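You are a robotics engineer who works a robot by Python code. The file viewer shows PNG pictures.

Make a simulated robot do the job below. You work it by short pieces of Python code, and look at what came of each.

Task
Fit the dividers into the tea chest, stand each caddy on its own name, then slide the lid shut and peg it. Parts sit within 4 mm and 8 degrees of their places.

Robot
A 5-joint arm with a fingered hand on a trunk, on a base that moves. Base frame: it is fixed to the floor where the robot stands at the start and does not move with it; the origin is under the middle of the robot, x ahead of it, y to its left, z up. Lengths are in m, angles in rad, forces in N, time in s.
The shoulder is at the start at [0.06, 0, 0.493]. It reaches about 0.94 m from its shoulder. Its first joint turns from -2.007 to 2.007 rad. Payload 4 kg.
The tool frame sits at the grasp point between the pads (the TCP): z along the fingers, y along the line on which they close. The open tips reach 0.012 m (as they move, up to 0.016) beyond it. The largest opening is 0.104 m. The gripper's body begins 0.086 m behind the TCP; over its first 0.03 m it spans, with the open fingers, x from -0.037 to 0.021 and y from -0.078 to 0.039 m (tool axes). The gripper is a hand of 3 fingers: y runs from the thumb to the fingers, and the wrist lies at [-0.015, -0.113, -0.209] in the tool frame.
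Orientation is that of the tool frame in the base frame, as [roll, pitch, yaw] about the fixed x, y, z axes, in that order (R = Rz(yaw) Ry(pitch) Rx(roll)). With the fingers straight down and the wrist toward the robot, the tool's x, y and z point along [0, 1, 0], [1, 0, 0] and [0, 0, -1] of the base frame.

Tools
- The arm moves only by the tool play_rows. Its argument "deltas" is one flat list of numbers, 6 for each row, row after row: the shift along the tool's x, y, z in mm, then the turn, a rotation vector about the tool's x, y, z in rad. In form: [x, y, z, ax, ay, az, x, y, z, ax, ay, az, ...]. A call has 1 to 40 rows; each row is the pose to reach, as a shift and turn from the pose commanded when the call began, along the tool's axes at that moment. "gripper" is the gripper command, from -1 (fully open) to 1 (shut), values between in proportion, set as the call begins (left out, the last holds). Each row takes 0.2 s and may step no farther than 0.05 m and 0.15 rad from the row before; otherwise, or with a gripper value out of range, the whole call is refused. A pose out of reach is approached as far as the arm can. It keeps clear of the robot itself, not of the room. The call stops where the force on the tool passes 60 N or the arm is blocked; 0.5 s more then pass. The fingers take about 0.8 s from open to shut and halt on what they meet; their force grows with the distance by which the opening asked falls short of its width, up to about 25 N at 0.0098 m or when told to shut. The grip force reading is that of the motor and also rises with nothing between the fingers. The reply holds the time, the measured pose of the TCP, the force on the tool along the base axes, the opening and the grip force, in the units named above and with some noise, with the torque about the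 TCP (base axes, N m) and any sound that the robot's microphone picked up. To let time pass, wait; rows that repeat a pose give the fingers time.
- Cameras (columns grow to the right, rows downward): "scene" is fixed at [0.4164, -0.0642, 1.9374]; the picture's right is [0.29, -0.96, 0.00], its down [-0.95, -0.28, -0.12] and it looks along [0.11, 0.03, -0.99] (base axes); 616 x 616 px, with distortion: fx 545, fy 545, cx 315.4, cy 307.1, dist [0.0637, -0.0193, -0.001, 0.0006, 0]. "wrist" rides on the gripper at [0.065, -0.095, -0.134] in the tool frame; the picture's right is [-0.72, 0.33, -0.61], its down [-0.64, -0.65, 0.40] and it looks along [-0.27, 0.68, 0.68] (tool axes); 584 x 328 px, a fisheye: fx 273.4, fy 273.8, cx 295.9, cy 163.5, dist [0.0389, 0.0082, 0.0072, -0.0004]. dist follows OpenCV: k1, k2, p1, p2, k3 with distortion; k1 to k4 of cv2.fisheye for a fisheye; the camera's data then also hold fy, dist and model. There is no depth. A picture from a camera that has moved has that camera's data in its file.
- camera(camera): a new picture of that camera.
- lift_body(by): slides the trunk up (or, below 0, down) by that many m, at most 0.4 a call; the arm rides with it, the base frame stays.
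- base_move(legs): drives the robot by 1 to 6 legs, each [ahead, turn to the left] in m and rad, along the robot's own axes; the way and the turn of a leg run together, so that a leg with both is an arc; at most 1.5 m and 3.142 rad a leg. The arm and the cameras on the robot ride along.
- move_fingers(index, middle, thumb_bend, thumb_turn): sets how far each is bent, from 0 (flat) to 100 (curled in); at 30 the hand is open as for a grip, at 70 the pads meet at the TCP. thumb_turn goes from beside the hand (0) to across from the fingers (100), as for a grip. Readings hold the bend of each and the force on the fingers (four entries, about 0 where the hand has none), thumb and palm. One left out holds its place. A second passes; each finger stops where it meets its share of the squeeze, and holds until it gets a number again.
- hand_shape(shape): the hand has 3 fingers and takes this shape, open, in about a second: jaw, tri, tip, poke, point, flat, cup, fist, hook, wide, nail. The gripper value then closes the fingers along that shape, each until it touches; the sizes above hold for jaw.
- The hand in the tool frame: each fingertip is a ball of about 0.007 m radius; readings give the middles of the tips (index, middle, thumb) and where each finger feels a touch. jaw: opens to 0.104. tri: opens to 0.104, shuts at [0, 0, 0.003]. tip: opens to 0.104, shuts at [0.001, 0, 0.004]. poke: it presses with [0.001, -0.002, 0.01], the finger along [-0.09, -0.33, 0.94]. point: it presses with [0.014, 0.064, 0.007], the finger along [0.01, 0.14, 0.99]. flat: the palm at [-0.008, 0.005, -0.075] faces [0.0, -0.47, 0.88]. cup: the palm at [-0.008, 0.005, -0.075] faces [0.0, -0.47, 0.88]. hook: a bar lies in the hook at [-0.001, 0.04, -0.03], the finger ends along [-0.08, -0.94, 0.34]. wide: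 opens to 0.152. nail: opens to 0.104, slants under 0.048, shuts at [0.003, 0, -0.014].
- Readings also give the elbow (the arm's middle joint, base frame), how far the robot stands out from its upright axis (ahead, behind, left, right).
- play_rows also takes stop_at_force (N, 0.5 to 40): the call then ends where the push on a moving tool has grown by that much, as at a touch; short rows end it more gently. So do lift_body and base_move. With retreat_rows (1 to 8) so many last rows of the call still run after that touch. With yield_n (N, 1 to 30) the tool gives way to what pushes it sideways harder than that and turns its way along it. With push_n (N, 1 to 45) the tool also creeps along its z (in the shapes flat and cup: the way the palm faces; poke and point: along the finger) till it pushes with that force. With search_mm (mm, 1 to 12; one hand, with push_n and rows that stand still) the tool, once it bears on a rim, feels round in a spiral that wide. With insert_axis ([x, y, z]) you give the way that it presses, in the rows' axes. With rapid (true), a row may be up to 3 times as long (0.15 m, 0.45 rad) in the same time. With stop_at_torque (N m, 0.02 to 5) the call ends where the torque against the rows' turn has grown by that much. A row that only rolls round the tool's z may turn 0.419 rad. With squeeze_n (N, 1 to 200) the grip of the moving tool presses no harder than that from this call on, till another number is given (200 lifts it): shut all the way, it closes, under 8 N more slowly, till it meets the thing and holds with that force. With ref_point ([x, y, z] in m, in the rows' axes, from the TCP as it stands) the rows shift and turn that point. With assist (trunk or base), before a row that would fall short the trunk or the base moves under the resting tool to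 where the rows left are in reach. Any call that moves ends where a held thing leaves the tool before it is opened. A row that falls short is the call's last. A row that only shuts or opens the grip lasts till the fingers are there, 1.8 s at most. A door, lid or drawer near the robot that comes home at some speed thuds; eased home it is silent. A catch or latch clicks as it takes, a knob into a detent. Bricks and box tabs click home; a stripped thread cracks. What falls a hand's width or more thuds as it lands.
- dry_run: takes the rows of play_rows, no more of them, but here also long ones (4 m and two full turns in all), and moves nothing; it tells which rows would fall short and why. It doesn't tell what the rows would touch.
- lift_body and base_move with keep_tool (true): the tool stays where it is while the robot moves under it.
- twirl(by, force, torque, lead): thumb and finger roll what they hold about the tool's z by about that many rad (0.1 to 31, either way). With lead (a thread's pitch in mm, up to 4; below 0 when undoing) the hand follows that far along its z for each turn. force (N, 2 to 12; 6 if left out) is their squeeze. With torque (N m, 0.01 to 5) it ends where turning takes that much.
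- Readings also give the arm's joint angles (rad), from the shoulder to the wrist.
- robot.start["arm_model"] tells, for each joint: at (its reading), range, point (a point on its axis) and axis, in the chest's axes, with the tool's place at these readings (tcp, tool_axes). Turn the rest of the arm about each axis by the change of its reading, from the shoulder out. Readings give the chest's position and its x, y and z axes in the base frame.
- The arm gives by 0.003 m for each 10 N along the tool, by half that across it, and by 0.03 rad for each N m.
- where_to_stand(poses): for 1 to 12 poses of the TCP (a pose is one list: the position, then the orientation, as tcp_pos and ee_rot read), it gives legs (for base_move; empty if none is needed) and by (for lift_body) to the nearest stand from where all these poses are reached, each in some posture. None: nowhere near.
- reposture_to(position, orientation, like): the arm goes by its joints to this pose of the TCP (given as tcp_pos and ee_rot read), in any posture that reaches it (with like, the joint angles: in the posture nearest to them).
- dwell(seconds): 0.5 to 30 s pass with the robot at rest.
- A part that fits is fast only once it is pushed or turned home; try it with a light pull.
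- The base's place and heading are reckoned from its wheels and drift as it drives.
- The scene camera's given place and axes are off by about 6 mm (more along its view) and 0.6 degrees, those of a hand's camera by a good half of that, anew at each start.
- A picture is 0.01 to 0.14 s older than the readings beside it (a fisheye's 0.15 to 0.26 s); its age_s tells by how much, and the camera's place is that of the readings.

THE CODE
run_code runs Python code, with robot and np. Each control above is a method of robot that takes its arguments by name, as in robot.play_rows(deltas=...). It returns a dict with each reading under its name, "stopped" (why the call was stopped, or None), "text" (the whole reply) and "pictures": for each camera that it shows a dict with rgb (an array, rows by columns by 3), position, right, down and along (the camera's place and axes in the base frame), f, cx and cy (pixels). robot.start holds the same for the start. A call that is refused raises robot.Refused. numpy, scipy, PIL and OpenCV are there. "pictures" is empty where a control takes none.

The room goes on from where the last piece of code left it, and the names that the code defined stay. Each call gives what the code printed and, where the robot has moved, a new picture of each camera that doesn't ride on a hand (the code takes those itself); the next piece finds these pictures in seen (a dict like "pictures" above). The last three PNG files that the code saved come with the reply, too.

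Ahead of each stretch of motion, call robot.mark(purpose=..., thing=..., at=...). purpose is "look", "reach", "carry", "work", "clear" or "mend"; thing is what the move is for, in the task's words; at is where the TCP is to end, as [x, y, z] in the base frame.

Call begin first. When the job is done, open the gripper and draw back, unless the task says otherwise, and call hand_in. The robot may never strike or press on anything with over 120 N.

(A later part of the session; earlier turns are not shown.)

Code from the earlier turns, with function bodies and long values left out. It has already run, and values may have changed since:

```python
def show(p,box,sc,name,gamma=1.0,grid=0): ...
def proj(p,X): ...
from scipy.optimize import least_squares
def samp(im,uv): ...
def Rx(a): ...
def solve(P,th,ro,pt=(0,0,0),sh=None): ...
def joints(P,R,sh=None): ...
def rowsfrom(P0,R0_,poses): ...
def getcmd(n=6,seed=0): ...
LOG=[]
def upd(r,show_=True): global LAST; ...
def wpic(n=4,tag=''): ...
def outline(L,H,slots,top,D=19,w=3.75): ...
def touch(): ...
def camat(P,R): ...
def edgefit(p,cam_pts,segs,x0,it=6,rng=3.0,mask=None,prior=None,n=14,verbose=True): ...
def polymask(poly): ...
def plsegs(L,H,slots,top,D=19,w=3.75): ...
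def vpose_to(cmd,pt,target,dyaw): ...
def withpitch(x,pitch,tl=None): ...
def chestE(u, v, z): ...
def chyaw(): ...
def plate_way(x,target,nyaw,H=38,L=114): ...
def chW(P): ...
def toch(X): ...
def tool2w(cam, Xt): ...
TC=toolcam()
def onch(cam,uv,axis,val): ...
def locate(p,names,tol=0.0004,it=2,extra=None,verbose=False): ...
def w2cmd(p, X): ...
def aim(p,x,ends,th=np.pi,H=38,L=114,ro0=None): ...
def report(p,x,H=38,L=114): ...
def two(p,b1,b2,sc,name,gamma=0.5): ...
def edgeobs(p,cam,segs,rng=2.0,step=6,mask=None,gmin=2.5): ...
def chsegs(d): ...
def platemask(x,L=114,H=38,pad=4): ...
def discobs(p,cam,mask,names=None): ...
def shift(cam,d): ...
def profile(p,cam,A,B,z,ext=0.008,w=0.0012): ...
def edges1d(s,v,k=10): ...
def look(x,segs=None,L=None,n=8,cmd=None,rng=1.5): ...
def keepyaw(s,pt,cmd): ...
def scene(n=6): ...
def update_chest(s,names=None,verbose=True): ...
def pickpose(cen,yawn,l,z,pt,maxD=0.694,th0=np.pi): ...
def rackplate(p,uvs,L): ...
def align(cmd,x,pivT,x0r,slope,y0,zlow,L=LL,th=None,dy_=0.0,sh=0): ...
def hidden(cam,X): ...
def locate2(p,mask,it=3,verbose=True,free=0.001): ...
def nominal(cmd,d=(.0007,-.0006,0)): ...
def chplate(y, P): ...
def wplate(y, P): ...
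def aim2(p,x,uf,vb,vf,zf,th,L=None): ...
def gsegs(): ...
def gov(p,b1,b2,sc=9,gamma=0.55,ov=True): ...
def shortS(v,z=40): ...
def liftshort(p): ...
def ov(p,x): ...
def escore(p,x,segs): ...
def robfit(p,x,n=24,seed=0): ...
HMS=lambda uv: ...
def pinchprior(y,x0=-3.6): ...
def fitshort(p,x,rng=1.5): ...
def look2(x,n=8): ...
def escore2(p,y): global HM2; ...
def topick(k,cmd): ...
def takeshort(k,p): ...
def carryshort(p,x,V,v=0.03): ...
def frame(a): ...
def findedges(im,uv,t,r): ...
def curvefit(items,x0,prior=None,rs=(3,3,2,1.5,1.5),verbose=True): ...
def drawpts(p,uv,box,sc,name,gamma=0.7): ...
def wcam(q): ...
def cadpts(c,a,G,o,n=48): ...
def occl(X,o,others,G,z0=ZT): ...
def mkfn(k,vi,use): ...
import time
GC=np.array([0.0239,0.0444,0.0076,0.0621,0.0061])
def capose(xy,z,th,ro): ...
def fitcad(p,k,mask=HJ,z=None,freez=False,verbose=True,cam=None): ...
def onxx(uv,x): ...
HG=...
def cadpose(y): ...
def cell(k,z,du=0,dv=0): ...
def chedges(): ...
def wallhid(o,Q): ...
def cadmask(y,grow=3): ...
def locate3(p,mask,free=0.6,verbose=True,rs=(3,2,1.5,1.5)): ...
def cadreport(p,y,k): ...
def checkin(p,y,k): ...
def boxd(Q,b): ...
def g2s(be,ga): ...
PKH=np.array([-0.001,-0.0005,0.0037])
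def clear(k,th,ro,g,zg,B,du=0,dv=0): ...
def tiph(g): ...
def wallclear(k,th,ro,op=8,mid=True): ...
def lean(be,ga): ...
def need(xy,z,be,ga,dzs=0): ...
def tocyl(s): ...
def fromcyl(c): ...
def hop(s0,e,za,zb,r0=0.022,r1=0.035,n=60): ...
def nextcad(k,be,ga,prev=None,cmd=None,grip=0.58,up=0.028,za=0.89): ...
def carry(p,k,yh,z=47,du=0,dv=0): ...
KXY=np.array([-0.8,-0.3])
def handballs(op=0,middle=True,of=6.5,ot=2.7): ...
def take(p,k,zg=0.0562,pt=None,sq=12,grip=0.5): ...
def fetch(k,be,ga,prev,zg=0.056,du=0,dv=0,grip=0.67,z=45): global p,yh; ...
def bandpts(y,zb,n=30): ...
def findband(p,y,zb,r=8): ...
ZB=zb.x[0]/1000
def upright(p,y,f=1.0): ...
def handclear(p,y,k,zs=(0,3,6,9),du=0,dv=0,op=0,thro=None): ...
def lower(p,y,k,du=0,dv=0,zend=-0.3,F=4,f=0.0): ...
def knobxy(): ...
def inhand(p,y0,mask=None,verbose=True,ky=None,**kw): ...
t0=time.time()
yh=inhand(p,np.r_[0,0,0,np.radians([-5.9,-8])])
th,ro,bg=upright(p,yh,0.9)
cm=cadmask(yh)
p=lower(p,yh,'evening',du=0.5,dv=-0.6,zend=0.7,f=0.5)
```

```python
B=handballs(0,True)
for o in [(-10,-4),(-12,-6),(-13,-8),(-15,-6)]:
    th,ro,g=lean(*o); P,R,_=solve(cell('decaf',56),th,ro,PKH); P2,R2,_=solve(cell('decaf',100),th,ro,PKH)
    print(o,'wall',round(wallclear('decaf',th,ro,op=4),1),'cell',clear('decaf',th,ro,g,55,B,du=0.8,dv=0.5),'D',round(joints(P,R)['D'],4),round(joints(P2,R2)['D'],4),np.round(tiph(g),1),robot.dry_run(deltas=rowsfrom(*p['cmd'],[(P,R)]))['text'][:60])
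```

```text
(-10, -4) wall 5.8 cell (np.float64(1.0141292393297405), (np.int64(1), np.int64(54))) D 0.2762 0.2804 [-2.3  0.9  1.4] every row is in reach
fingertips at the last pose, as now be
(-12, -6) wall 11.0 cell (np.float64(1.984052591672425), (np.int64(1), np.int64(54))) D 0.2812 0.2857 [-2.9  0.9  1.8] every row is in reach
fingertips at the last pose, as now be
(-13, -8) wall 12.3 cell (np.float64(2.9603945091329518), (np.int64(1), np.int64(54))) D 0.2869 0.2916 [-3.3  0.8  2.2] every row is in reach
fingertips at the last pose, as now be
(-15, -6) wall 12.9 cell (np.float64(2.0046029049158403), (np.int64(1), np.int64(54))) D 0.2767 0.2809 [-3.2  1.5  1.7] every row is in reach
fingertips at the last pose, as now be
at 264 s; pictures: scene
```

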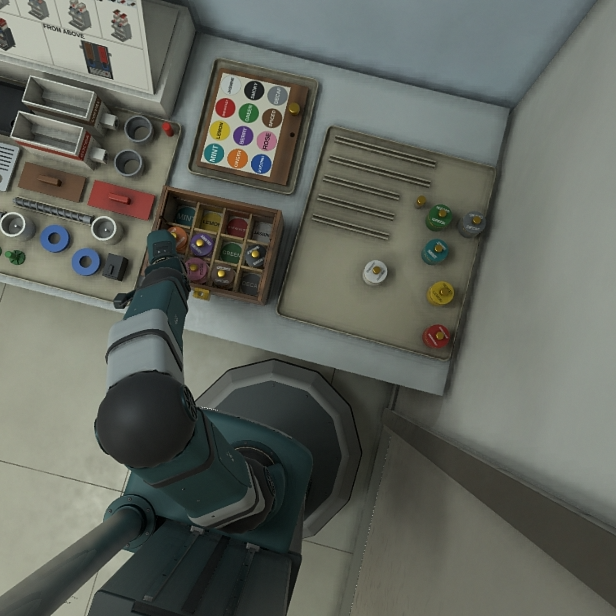

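```python
fetch('decaf',-12,-6,'evening',zg=0.058,du=2,dv=5,z=46)
```

```text
stop: None | t 264.6 tcp [0.538, 0.2921, 0.8336] [-3.069, -0.127, 2.026] F [0.2, 0.9, -0.6] T [0.01, -0.04, -0.01] w 0.0163 gf 0.2
   bend [64.0, 64.0, 63.0, 100.0] ff [0.0, 0.1, 0.1, 0.0, 0.0, 0.0] tips [[0.0061, 0.0153, 0.0042], [-0.0106, 0.0146, 0.0039], [0.0001, -0.0168, 0.0037]] q [-0.649, 0.356, 0.0, 2.318, 0.0, -0.119, 0.232] chest [0.1322, 0.0009, 1.0408]
    {'mean force': [-0.2, 0.21, -0.04], "joints allow a turn about the tool's z of": [0.0, 0.0]}
stop: None | t 269.9 tcp [0.8065, -0.2947, 0.8526] [-3.036, 0.21, 1.457] F [-0.5, -0.3, 0.5] T [-0.03, -0.01, 0.0] w 0.0167 gf 0.1
   bend [64.0, 64.0, 63.0, 100.0] ff [0.0, 0.1, 0.0, 0.0, 0.0, 0.1] tips [[0.0061, 0.0153, 0.0042], [-0.0106, 0.0146, 0.0039], [0.0001, -0.0168, 0.0037]] q [0.449, 0.82, 0.0, 1.365, 0.0, 0.379, -0.393] chest [0.132, 0.0008, 1.0408]
    {'mean force': [-0.1, -0.22, 0.13], "joints allow a turn about the tool's z of": [0.0, 0.0]}
curvefit n [81] med 0.21
decaf [ 804.8 -294.2  765. ] vs plan [-2.2  1.4 -0. ]
stop: None | t 271.1 tcp [0.806, -0.2914, 0.8261] [-3.036, 0.21, 1.457] F [0.0, -0.2, 0.2] T [0.01, -0.01, -0.01] w 0.0248 gf 0.2
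   bend [60.0, 60.0, 62.0, 100.0] ff [0.1, 0.1, 0.0, 0.0, 0.0, 0.0] tips [[0.0057, 0.02, 0.0042], [-0.0111, 0.0198, 0.0037], [0.0003, -0.0205, 0.0031]] q [0.447, 0.859, 0.0, 1.381, 0.0, 0.325, -0.391] chest [0.1323, 0.0007, 1.0408]
    {"joints allow a turn about the tool's z of": [0.0, 0.0]}
stop: None | t 272.4 tcp [0.8045, -0.2905, 0.8275] [-3.036, 0.21, 1.458] F [0.2, 0.2, 1.2] T [0.0, 0.0, 0.0] w 0.0048 gf 8.6
   bend [67.0, 67.0, 68.0, 100.0] ff [2.7, 4.5, 0.1, 0.1, 7.6, 0.0] tips [[0.0061, 0.01, 0.0044], [-0.0101, 0.0097, 0.0048], [0.001, -0.0122, 0.003]] q [0.445, 0.857, 0.0, 1.382, 0.0, 0.325, -0.391] chest [0.132, 0.0008, 1.0409]
    {'mean force': [0.2, 0.2, 0.44], 'touch': [[0.0029, 0.0067, 0.0056], [-0.0076, 0.0052, 0.0045], [-0.0007, -0.007, 0.0037]], "joints allow a turn about the tool's z of": [0.0, 0.0]}
touch centre -1.6 0.6 in hand [-1.7  0.3 10. ] [-6.7 11. ] dR 0.35 [1116, 1102, 1102, 1100, 1100, 1099]
upright would be [-5.9 12. ]
stop: None | t 277.6 tcp [0.548, 0.1304, 0.8796] [-3.031, 0.208, 2.255] F [-1.4, -0.8, -0.4] T [-0.01, 0.01, 0.01] w 0.0047 gf 11.8
   bend [70.0, 67.0, 68.0, 100.0] ff [4.8, 8.7, 0.0, 0.0, 11.6, 0.0] tips [[0.0059, 0.009, 0.0025], [-0.0117, 0.0097, 0.0049], [-0.0004, -0.0112, 0.0032]] q [-0.349, 0.073, 0.0, 2.501, 0.0, -0.003, -0.393] chest [0.1322, 0.0009, 1.0408]
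    {'mean force': [0.01, 0.59, -0.67], 'touch': [[0.0037, 0.0061, 0.0048], [-0.0085, 0.007, 0.0043], [-0.0016, -0.0052, 0.004]], "joints allow a turn about the tool's z of": [0.0, 0.0]}
touch centre -2.7 2.2 in hand [-2.   1.1  8.3] [-1.6 10.8] dR 0.15 [1036, 988, 981, 977, 973, 970]
curvefit n [208] med 0.17
locate d mm [ 0.2 -0.5 -0.1] deg [0.06 0.02 0.02] chest [-0.   0.1] -0.02
decaf base off [-0.9  2.5 47.7] lid off [ 1.4  5.1 92. ]
hand clearance at the seat ([2.6, 4.1, 5.6, 7.0], [1, 51])
at 278 s; pictures: scene, w0.png, w2.png, w1.png
```

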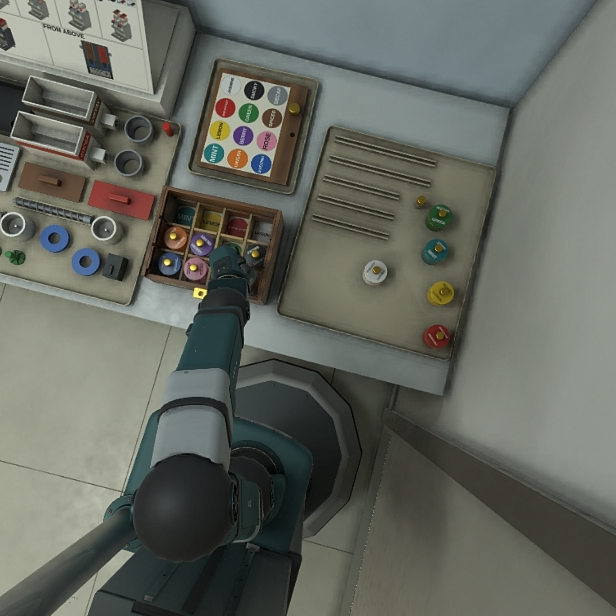

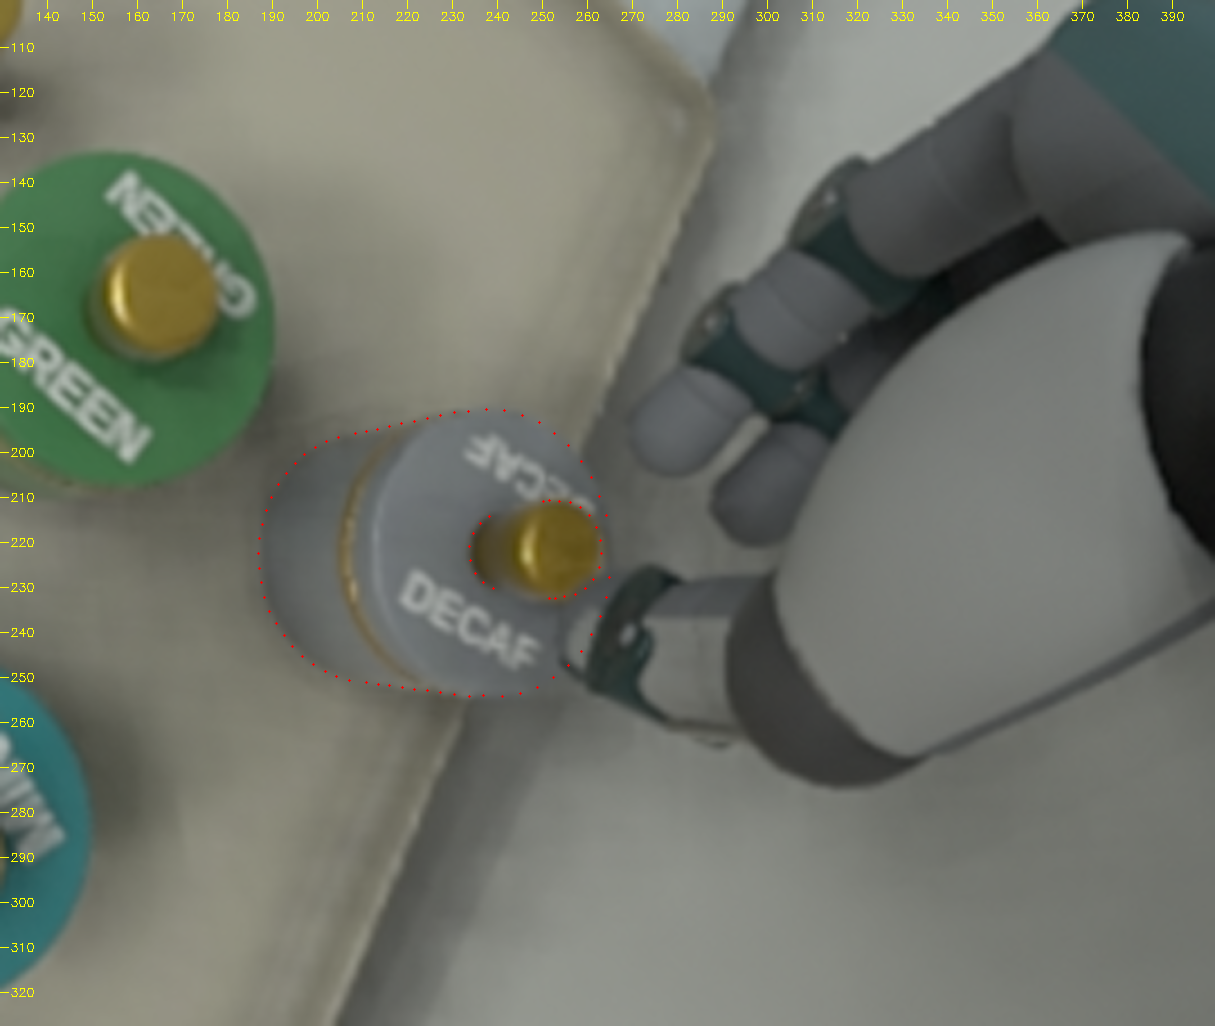

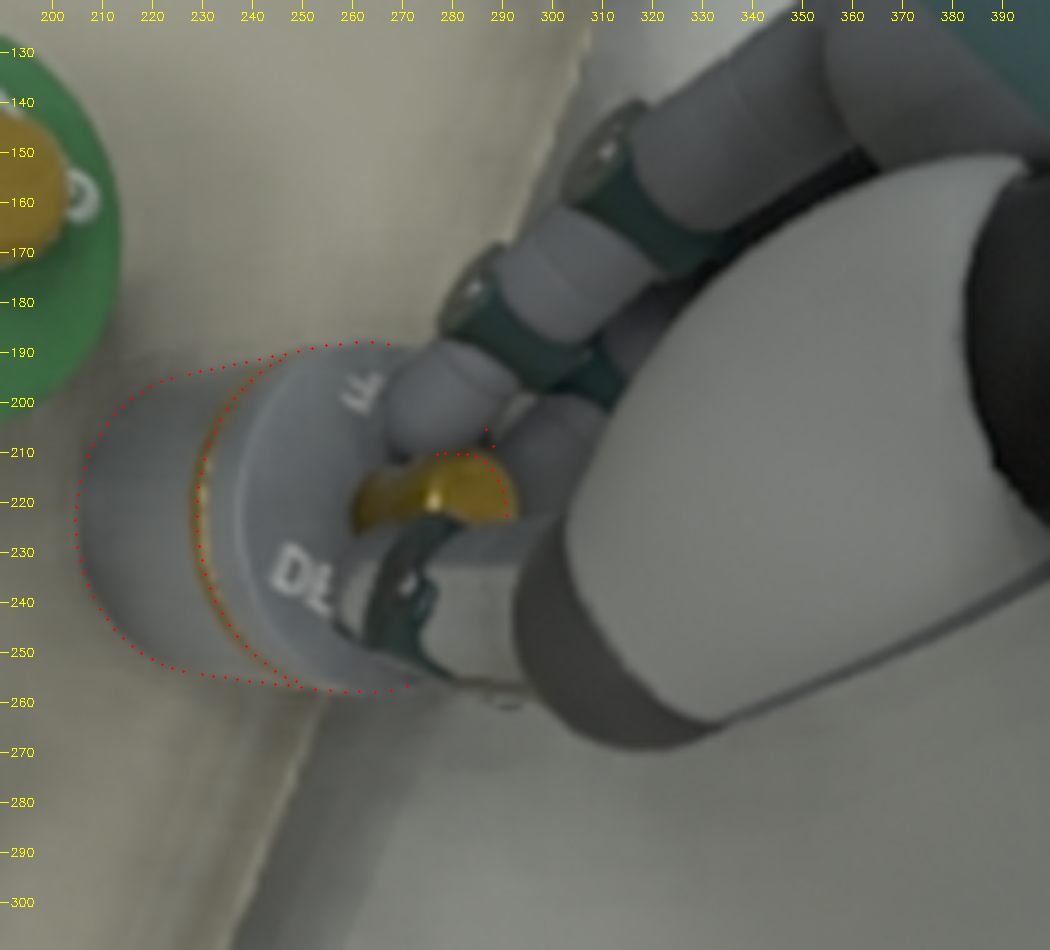

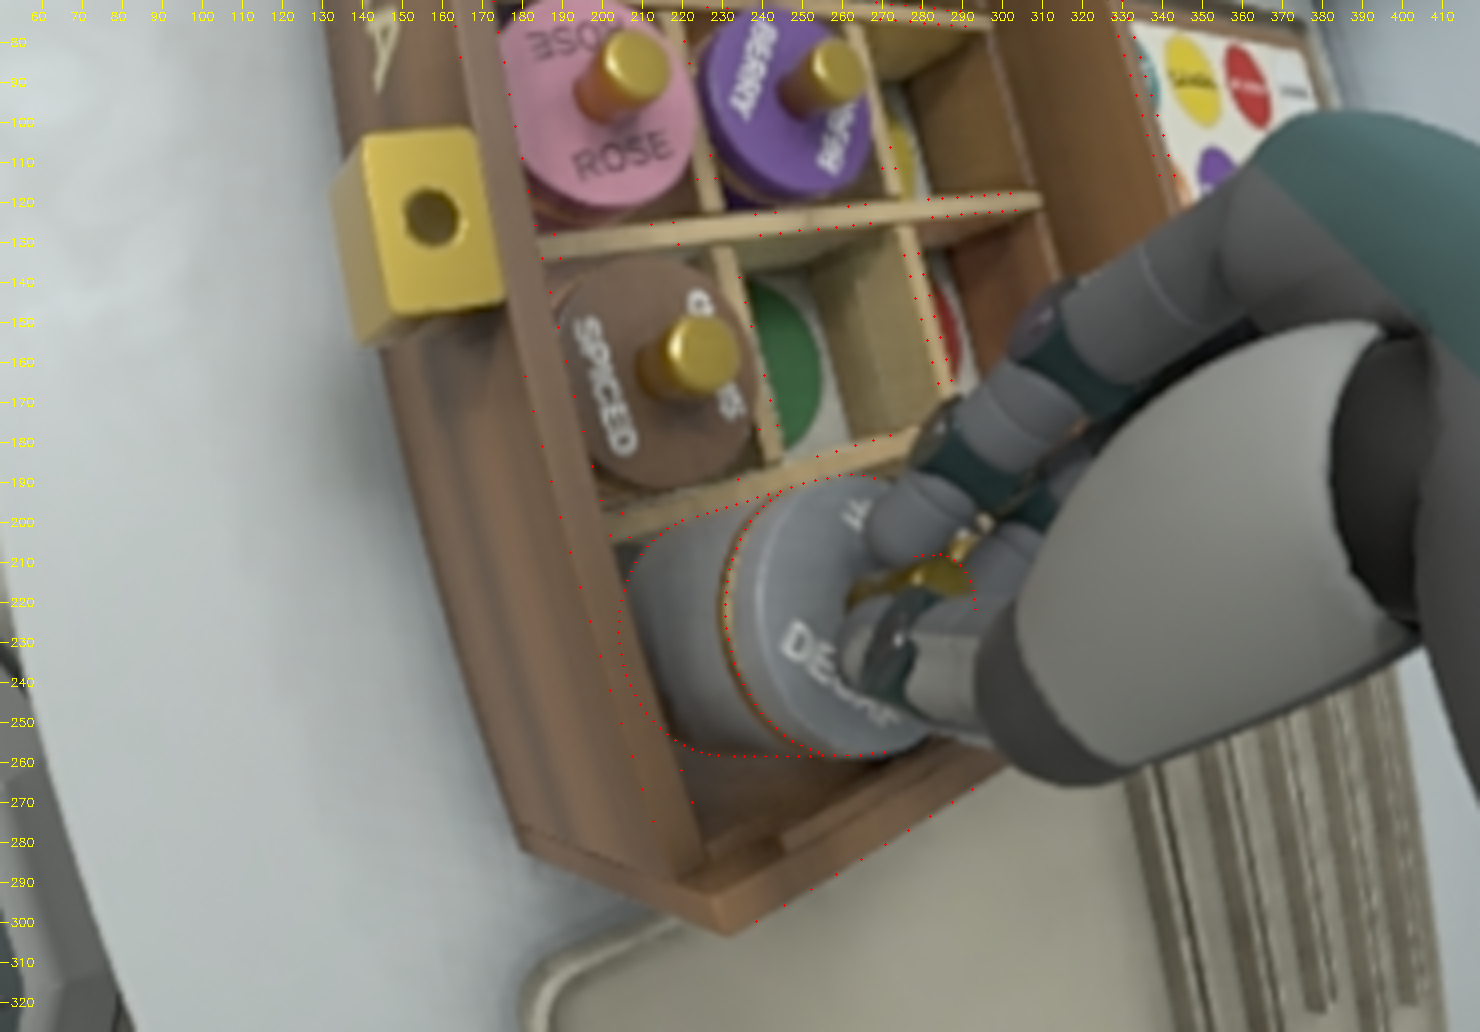

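```python
PDEC=p
p=lower(p,yh,'decaf',du=0.5,dv=0.3,zend=0.0,f=0.3)
```

```text
lean [-11.7  -4.7] tilt left [2.1 2.3] ([2.0, 3.6, 5.1, 6.5], [1, 51])
stop: None | t 280.1 tcp [0.5483, 0.127, 0.8326] [-3.061, 0.204, 2.217] F [0.6, -0.1, 1.9] T [0.01, 0.0, -0.01] w 0.0052 gf 12.2
   bend [70.0, 68.0, 67.0, 100.0] ff [4.8, 9.5, 0.0, 0.0, 12.6, 0.0] tips [[0.0063, 0.0082, 0.0026], [-0.0122, 0.0088, 0.0039], [-0.0004, -0.0112, 0.0032]] q [-0.339, 0.218, 0.0, 2.539, 0.0, -0.209, -0.368] chest [0.1321, 0.0008, 1.0409]
    {'touch': [[0.004, 0.0053, 0.0057], [-0.0093, 0.0058, 0.0036], [-0.0016, -0.0075, 0.0039]], "joints allow a turn about the tool's z of": [0.0, 0.0]}
[[0.004, 0.0053, 0.0057], [-0.0093, 0.0058, 0.0036], [-0.0016, -0.0075, 0.0039]]
curvefit n [150] med 0.17
locate d mm [-0.6  0.2  0.5] deg [ 0.25 -0.02  0.1 ] chest [ 0.1 -0. ] -0.03
decaf base off [-0.9  0.5  2. ] lid off [ 0.7  2.1 46.3]
at 280 s; pictures: scene, w1.png
```

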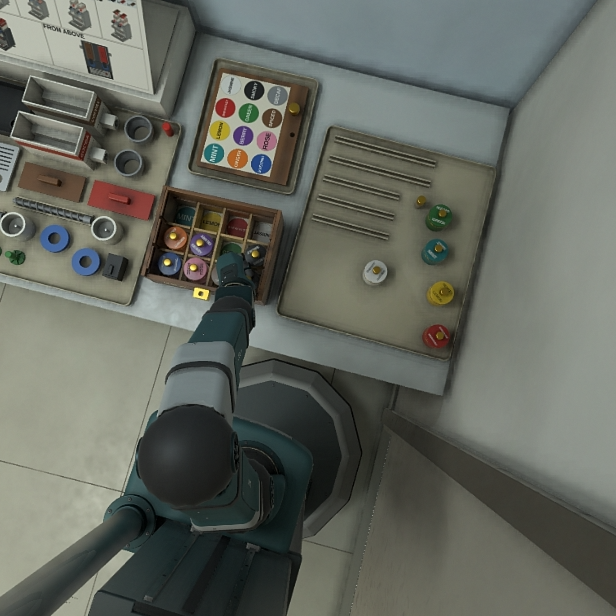

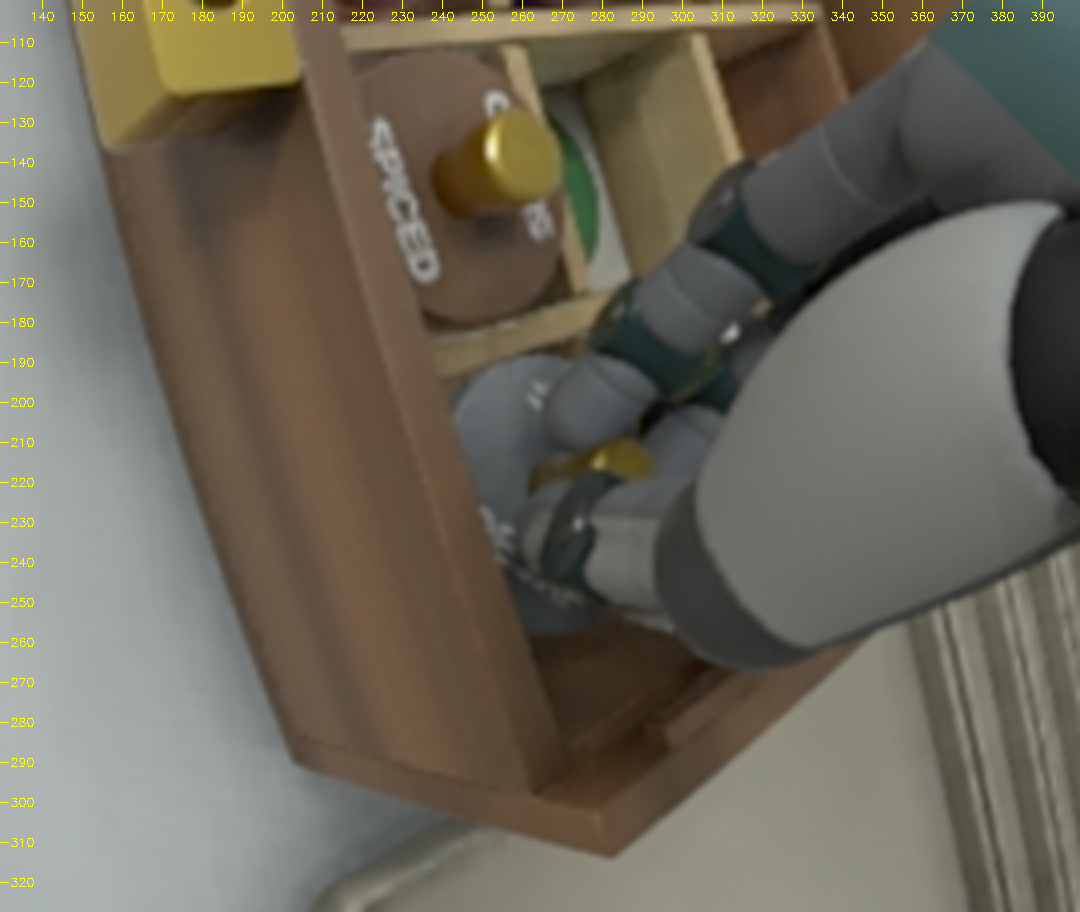

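```python
p=nextcad('green',0,2,prev='decaf',cmd=p['cmd'],grip=0.67,up=0.032)
r=upd(robot.hand_shape(shape='tip')); print(r['text'][:600])
q=wpic(6); q['cmd']=getcmd()[:2]; q['thro']=p['thro']; q['y']=p['y']; p=q
show(p,(150,60,450,328),4.5,'w1.png',0.7,10);
```

```text
stop: None | t 281.3 tcp [0.5474, 0.1269, 0.8327] [-3.056, 0.205, 2.217] F [0.3, 0.2, -0.8] T [0.0, -0.01, 0.0] w 0.0163 gf 0.1
   bend [64.0, 63.0, 64.0, 100.0] ff [0.0, 0.1, 0.0, 0.0, 0.1, 0.1] tips [[0.0064, 0.0147, 0.0043], [-0.0109, 0.0154, 0.004], [0.0006, -0.0168, 0.0032]] q [-0.339, 0.22, 0.0, 2.539, 0.0, -0.211, -0.368] chest [0.1322, 0.0008, 1.0408]
    {'mean force': [0.15, -0.09, 0.88], "joints allow a turn about the tool's z of": [0.0, 0.0]}
stop: None | t 285.2 tcp [0.8008, -0.2244, 0.8551] [3.107, -0.002, 1.196] F [0.8, -0.3, 0.9] T [-0.01, -0.01, -0.04] w 0.0163 gf 0.0
   bend [64.0, 63.0, 64.0, 100.0] ff [0.0, 0.0, 0.0, 0.0, 0.0, 0.0] tips [[0.0064, 0.0147, 0.0043], [-0.0109, 0.0154, 0.004], [0.0006, -0.0168, 0.0032]] q [0.377, 0.695, 0.0, 1.639, 0.0, 0.127, -0.002] chest [0.1321, 0.0008, 1.0408]
    {'mean force': [-0.27, 0.15, -0.17], "joints allow a turn about the tool's z of": [0.0, 0.0]}
curvefit n [75] med 0.2
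green [ 799.8 -224.2  765. ] vs plan [-1.6 -0.3  0. ]
stop: None | t 286.1 tcp [0.8007, -0.2244, 0.8551] [3.107, 0.0, 1.196] F [0.3, -0.9, -1.0] T [0.0, -0.02, -0.01] w 0.0983 gf 0.0
   bend [31.0, 91.0, 33.0, 98.0] ff [0.1, 0.0, 0.0, 0.1, 0.0, 0.1] tips [[0.0002, 0.0585, 0.0026], [-0.0092, -0.0051, -0.0437], [0.0006, -0.0577, 0.0021]] q [0.377, 0.695, 0.0, 1.639, 0.0, 0.127, -0.002] chest [0.1322, 0.0007, 1.0408]
clock: 286.1
tcp_pos: [0.8007, -0.2244, 0.8551]
ee_rot: [3.107, 0.0, 1.196]
wrist_force: [0.3, -0.9, -1.0]
torque: [0.0, -0.02, -0.01]
grip_width: 0.0983
finger_force: 0.0
shape: tip
bend: [31.0, 91.0, 33.0, 98.0]
finger forces: [0.1, 0.0, 0.0, 0.1, 0.0, 0.1]
fingertips: [[0.0002, 0.0585, 0.0026], [-0.0092, -0.0051, -0.0437], [0.0006, -0.0577, 0.0021]]
joint angles: [0.377, 0.695, 0.0, 1.639, 0.0, 0.127, -0.002]
elbow: [0.4176, -0.0889, 1.2775]
trunk travel left (down, up): [-0.555, 0.435]
robot x, y, heading: [0.1301, 0.0016, 0.001]
stands out: [0.734, 0.286, 0.326, 0.326]
chest position: [0.
at 286 s; pictures: scene, w1.png
```

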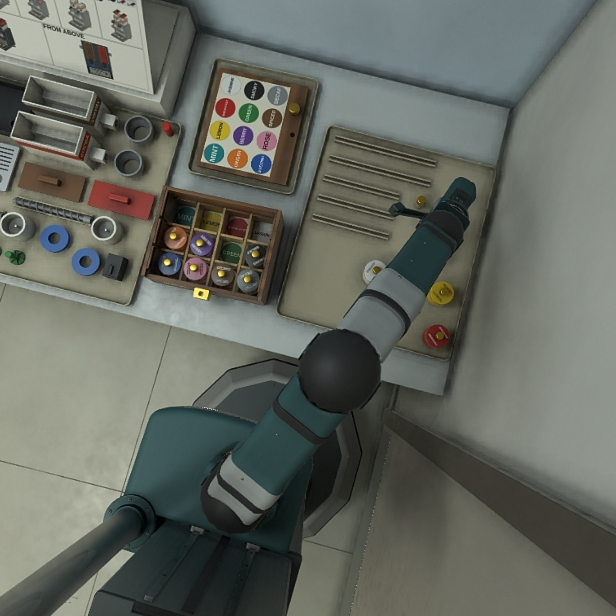

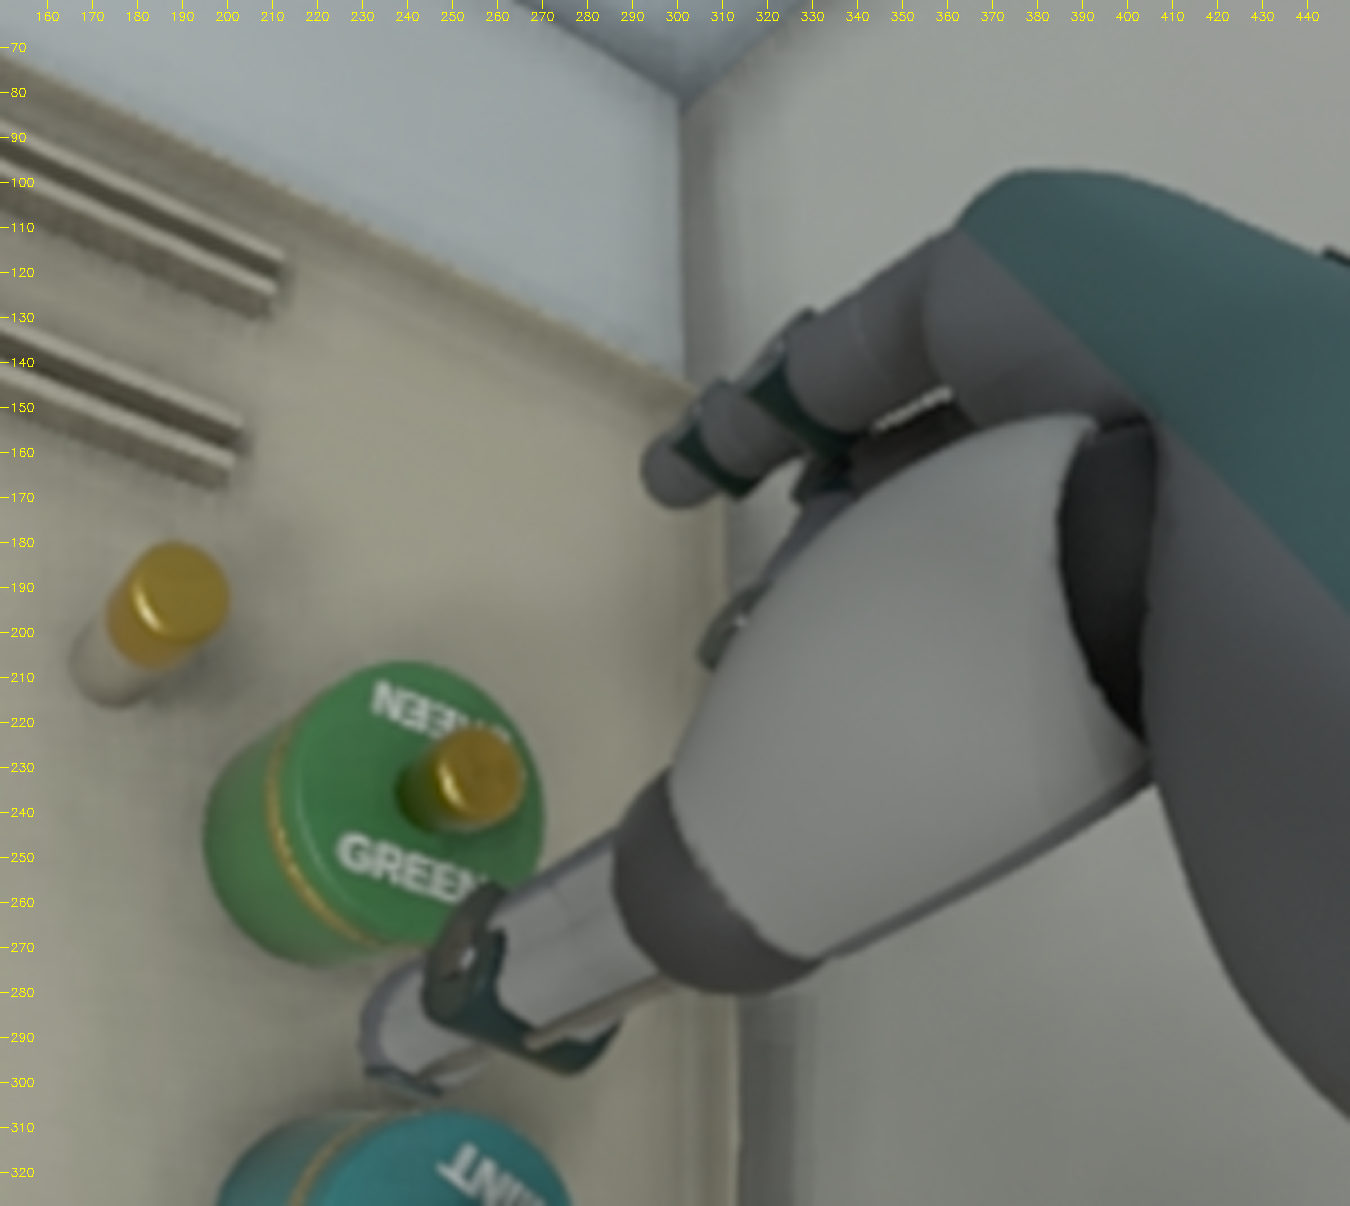

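```python
for x_ in(-2,-3.5,-5): print(onxx((329,168),x_),onxx((311,199),x_+1))
MID=False
HT=polymask([(228,290),(243,260),(286,238),(298,225),(303,195),(290,165),(325,125),(368,94),(470,100),(584,130),(584,328),(470,328),(405,240),(330,282),(290,290),(280,302),(240,307)])
y,uv=fitcad(p,'green',mask=HT); p['y']=(p['y']+y)/2
PKT=np.array([0.0004,-0.0002,0.0035])
def knobxy():
    T=[r_['touch'] for r_ in LOG[-2:] if r_.get('touch') and r_['touch'][0] is not None and r_['touch'][2] is not None]
    if not T: return KXY.copy()
    if T[-1][1] is None: return (np.array(T[-1][0])+T[-1][2])[:2]*500
    T=np.array(T[-1])*1000; s=least_squares(lambda c:np.r_[np.linalg.norm(T[:,:2]-c[:2],axis=1)-c[2],(c[2]-7.5)*0.5],[-1,0,7.5]).x; return s[:2]
p,yh=take(p,'green',zg=0.0555,pt=PKT)
```

```text
(array([ -2.    ,  30.7007, -29.6473]), np.float64(171.0611434974405)) (array([ -1.    ,   5.8725, -24.6486]), np.float64(157.5153926905078))
(array([ -3.5   ,  33.6299, -27.1328]), np.float64(175.20279531966904)) (array([ -2.5   ,   8.2388, -21.9698]), np.float64(161.39164788520452))
(array([ -5.    ,  36.5591, -24.6182]), np.float64(179.3444471418976)) (array([ -4.    ,  10.6051, -19.291 ]), np.float64(165.26790307990123))
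curvefit n [78] med 0.24
green [ 799.3 -223.3  765. ] vs plan [-2.1  0.7  0. ]
stop: None | t 287.4 tcp [0.7997, -0.2232, 0.8244] [3.107, 0.0, 1.196] F [-0.3, 0.2, 0.0] T [-0.02, -0.01, 0.0] w 0.0287 gf 0.4
   bend [58.0, 93.0, 59.0, 100.0] ff [0.0, 0.0, 0.0, 0.0, 0.1, 0.1] tips [[0.0001, 0.0223, 0.0037], [-0.0084, -0.005, -0.0468], [0.0002, -0.0234, 0.0029]] q [0.377, 0.75, 0.0, 1.648, 0.0, 0.063, -0.002] chest [0.1321, 0.0009, 1.0408]
    {"joints allow a turn about the tool's z of": [0.0, 0.0]}
stop: None | t 288.9 tcp [0.7998, -0.2236, 0.8244] [3.107, 0.0, 1.196] F [0.4, 0.5, -0.2] T [0.0, -0.01, 0.01] w 0.0123 gf 12.1
   bend [66.0, 96.0, 65.0, 100.0] ff [10.3, 0.0, 0.0, 0.0, 10.4, 0.0] tips [[0.0012, 0.0117, 0.0037], [-0.0088, -0.0038, -0.0511], [0.0001, -0.0145, 0.0031]] q [0.377, 0.75, 0.0, 1.646, 0.0, 0.063, -0.002] chest [0.1322, 0.0008, 1.0408]
    {'mean force': [0.04, 0.0, 0.1], 'touch': [[0.0001, 0.0064, 0.0035], None, [-0.0013, -0.0093, 0.003]], "joints allow a turn about the tool's z of": [0.0, 0.0]}
touch centre -0.6 -1.4 in hand [ 0.1 -0.7  3.8] [ 2.  -0.2] dR -0.12 [1236, 1236, 1236, 1236, 1235, 1235]
upright would be [ 2. -0.]
at 289 s; pictures: scene, w2.png
```

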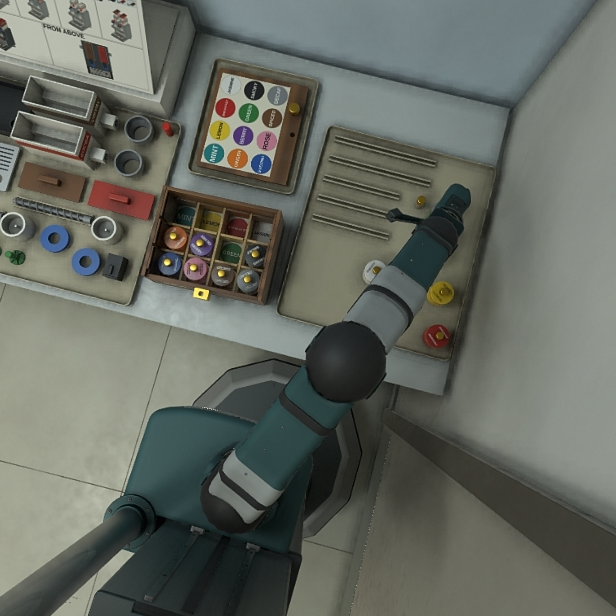

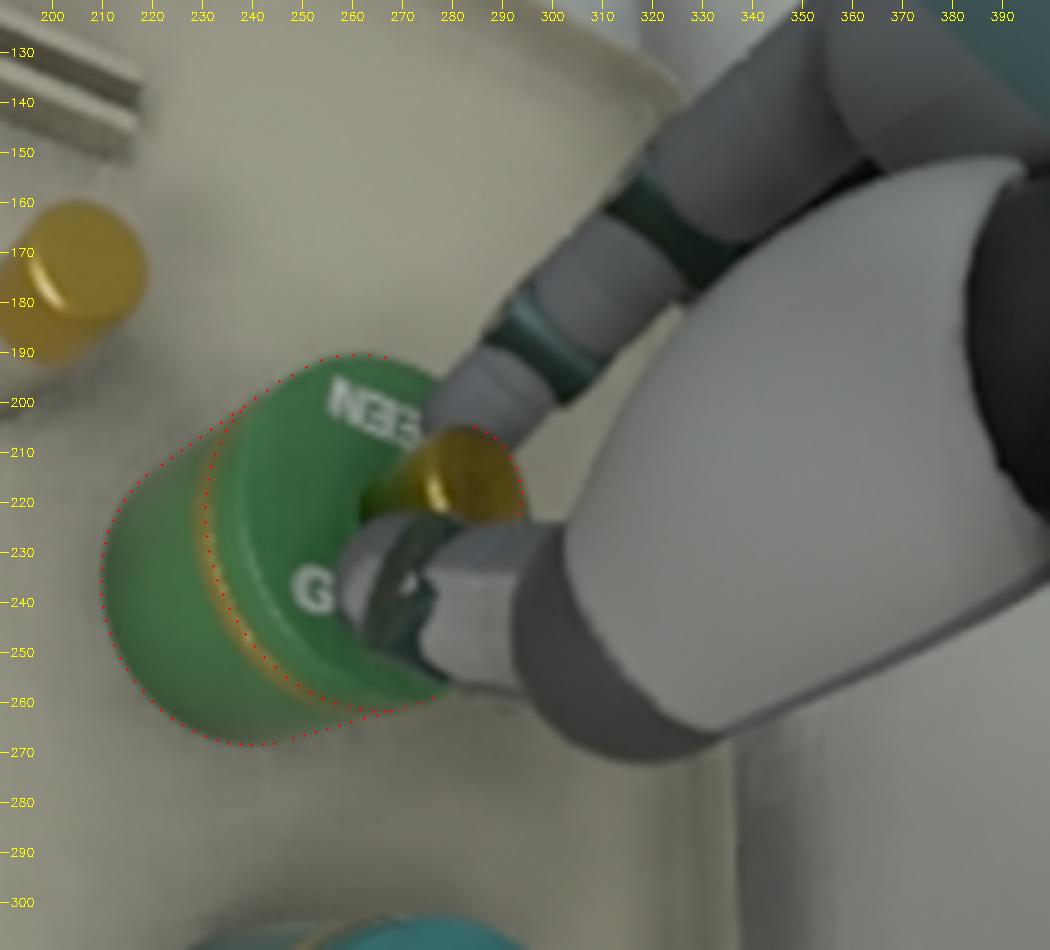

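```python
_hbj=handballs
def handballs(op=0,middle=True):
    if middle: return _hbj(op,True)
    of=4.5+op; ot=2.5+op
    F=[[(0.5,12+of,4,7),(2.5,19+of*.85,-11,7.5),(6.5,26.5+of*.55,-35.5,8),(13,27,-77,9.5)],
       [(-9,-4,-50,7),(-10,3,-29,7.5),(-11.5,26,-33,8.5),(-13,30,-80,10)],
       [(0,-14-ot,3,7),(0,-24.5-ot*.85,-16,8.5),(0,-33-ot*.4,-48,11.5),(3,-55,-90,17)]]
    B=[np.linspace(a,b,8) for f_ in F for a,b in zip(f_,f_[1:])]
    B.append(np.array([(x_,y_,z_,12) for x_ in(-25,9) for y_ in(-66,-35,0,27) for z_ in(-98,-116)])); return np.concatenate(B)
p,yh=carry(p,'green',yh,z=45)
B=handballs(0,False); PKH=np.array([0.0003,-0.0007,0.0035])
for k in('mint','lemon','breakfast','jasmine'):
    print(k,[(o,round(clear(k,*lean(*o),54.5,B,du=-0.8,dv=-0.8*(k=='mint'))[0],1)) for o in[(0,3),(0,8),(-6,3),(-6,8),(-10,3),(-10,6),(-14,4),(3,8),(3,12),(0,12)]])
```

```text
stop: None | t 293.5 tcp [0.6021, 0.1827, 0.8736] [3.108, 0.0, 1.955] F [0.2, -0.3, -0.7] T [0.0, 0.0, -0.01] w 0.012 gf 11.9
   bend [66.0, 100.0, 65.0, 100.0] ff [10.2, 0.1, 0.0, 0.0, 9.8, 0.0] tips [[0.0012, 0.0117, 0.0037], [-0.0079, -0.0018, -0.0594], [0.0008, -0.0139, 0.0027]] q [-0.384, 0.229, 0.0, 2.374, 0.0, -0.141, 0.002] chest [0.1322, 0.0008, 1.0408]
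    {'mean force': [-0.15, 0.23, -1.27], 'touch': [[0.0, 0.007, 0.0043], None, [-0.0009, -0.0096, 0.0031]], "joints allow a turn about the tool's z of": [0.0, 0.0]}
touch centre -0.4 -1.3 in hand [ 0.  -0.6  4.8] [3.  0.6] dR 0.14 [1123, 1122, 1121, 1121, 1080, 1064]
curvefit n [220] med 0.22
locate d mm [ 0.3 -0.6  0.1] deg [ 0.05  0.04 -0.12] chest [-0.   0.1] 0.03
green base off [-0.7  0.2 44.1] lid off [ 0.1 -0.  88.5]
hand clearance at the seat ([51.2, 51.8, 52.6, 53.5], [0, 39])
mint [((0, 3), np.float64(2.4)), ((0, 8), np.float64(5.0)), ((-6, 3), np.float64(-1.6)), ((-6, 8), np.float64(0.8)), ((-10, 3), np.float64(-4.5)), ((-10, 6), np.float64(-3.0)), ((-14, 4), np.float64(-6.5)), ((3, 8), np.float64(3.6)), ((3, 12), np.float64(5.5)), ((0, 12), np.float64(6.5))]
lemon [((0, 3), np.float64(1.3)), ((0, 8), np.float64(3.7)), ((-6, 3), np.float64(4.1)), ((-6, 8), np.float64(6.5)), ((-10, 3), np.float64(5.5)), ((-10, 6), np.float64(7.4)), ((-14, 4), np.float64(7.9)), ((3, 8), np.float64(2.6)), ((3, 12), np.float64(4.6)), ((0, 12), np.float64(5.5))]
breakfast [((0, 3), np.float64(0.0)), ((0, 8), np.float64(2.6)), ((-6, 3), np.float64(2.8)), ((-6, 8), np.float64(4.9)), ((-10, 3), np.float64(5.1)), ((-10, 6), np.float64(6.2)), ((-14, 4), np.float64(7.1)), ((3, 8), np.float64(1.8)), ((3, 12), np.float64(3.8)), ((0, 12), np.float64(4.5))]
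jasmine [((0, 3), np.float64(-1.0)), ((0, 8), np.float64(1.6)), ((-6, 3), np.float64(1.0)), ((-6, 8), np.float64(3.4)), ((-10, 3), np.float64(3.1)), ((-10, 6), np.float64(4.3)), ((-14, 4), np.float64(5.8)), ((3, 8), np.float64(1.1)), ((3, 12), np.float64(3.2)), ((0, 12), np.float64(3.7))]
at 294 s; pictures: scene, w1.png
```

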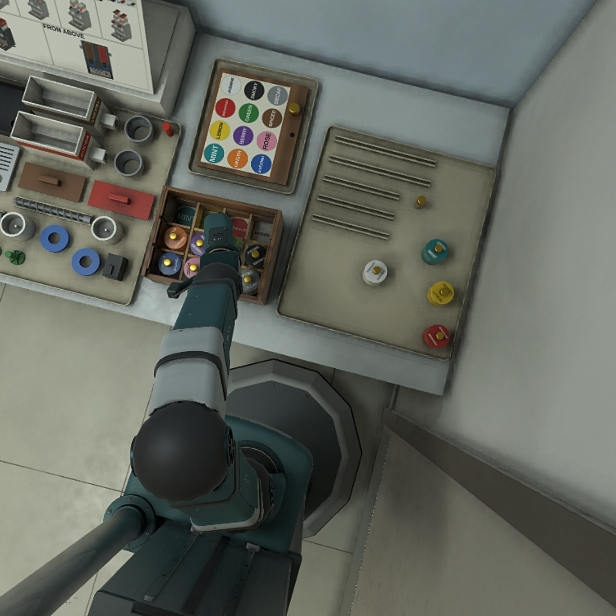

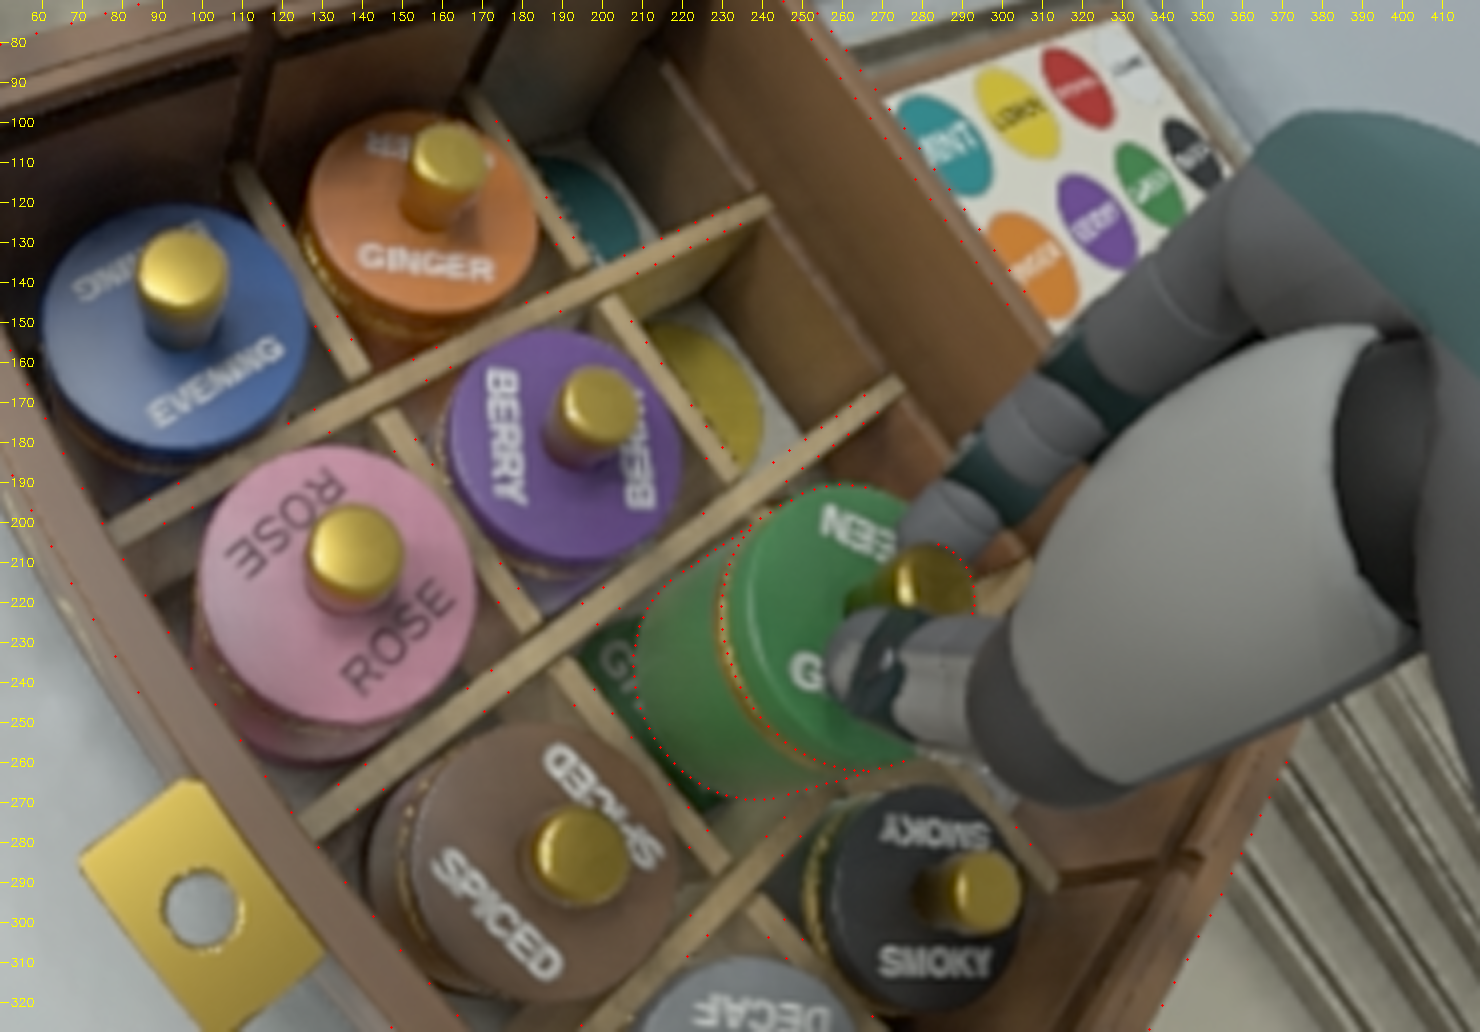

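```python
PGRN=p
p=lower(p,yh,'green',zend=0.5)
```

```text
lean [-0.  2.] tilt left [ 1.1 -0.3] ([51.2, 51.8, 52.6, 53.5], [0, 39])
stop: None | t 295.8 tcp [0.6021, 0.1841, 0.8297] [3.108, -0.001, 1.955] F [0.4, -1.2, 2.2] T [-0.02, -0.02, 0.01] w 0.012 gf 11.6
   bend [66.0, 100.0, 65.0, 100.0] ff [10.3, 0.0, 0.0, 0.1, 11.0, 0.1] tips [[0.0012, 0.0117, 0.0037], [-0.0079, -0.0018, -0.0594], [0.0008, -0.0139, 0.0027]] q [-0.386, 0.356, 0.0, 2.379, 0.0, -0.274, 0.002] chest [0.132, 0.0008, 1.0409]
    {'touch': [[0.0001, 0.0069, 0.004], None, [0.0005, -0.0094, 0.0029]], "joints allow a turn about the tool's z of": [0.0, 0.0]}
[[0.0001, 0.0069, 0.004], None, [0.0005, -0.0094, 0.0029]]
curvefit n [198] med 0.23
locate d mm [-0.2  0.2  0.8] deg [ 0.01 -0.03 -0.03] chest [ 0. -0.] 0.01
green base off [-0.8  0.8  1.7] lid off [ 0.1  0.6 46.1]
at 296 s; pictures: scene, w1.png
```

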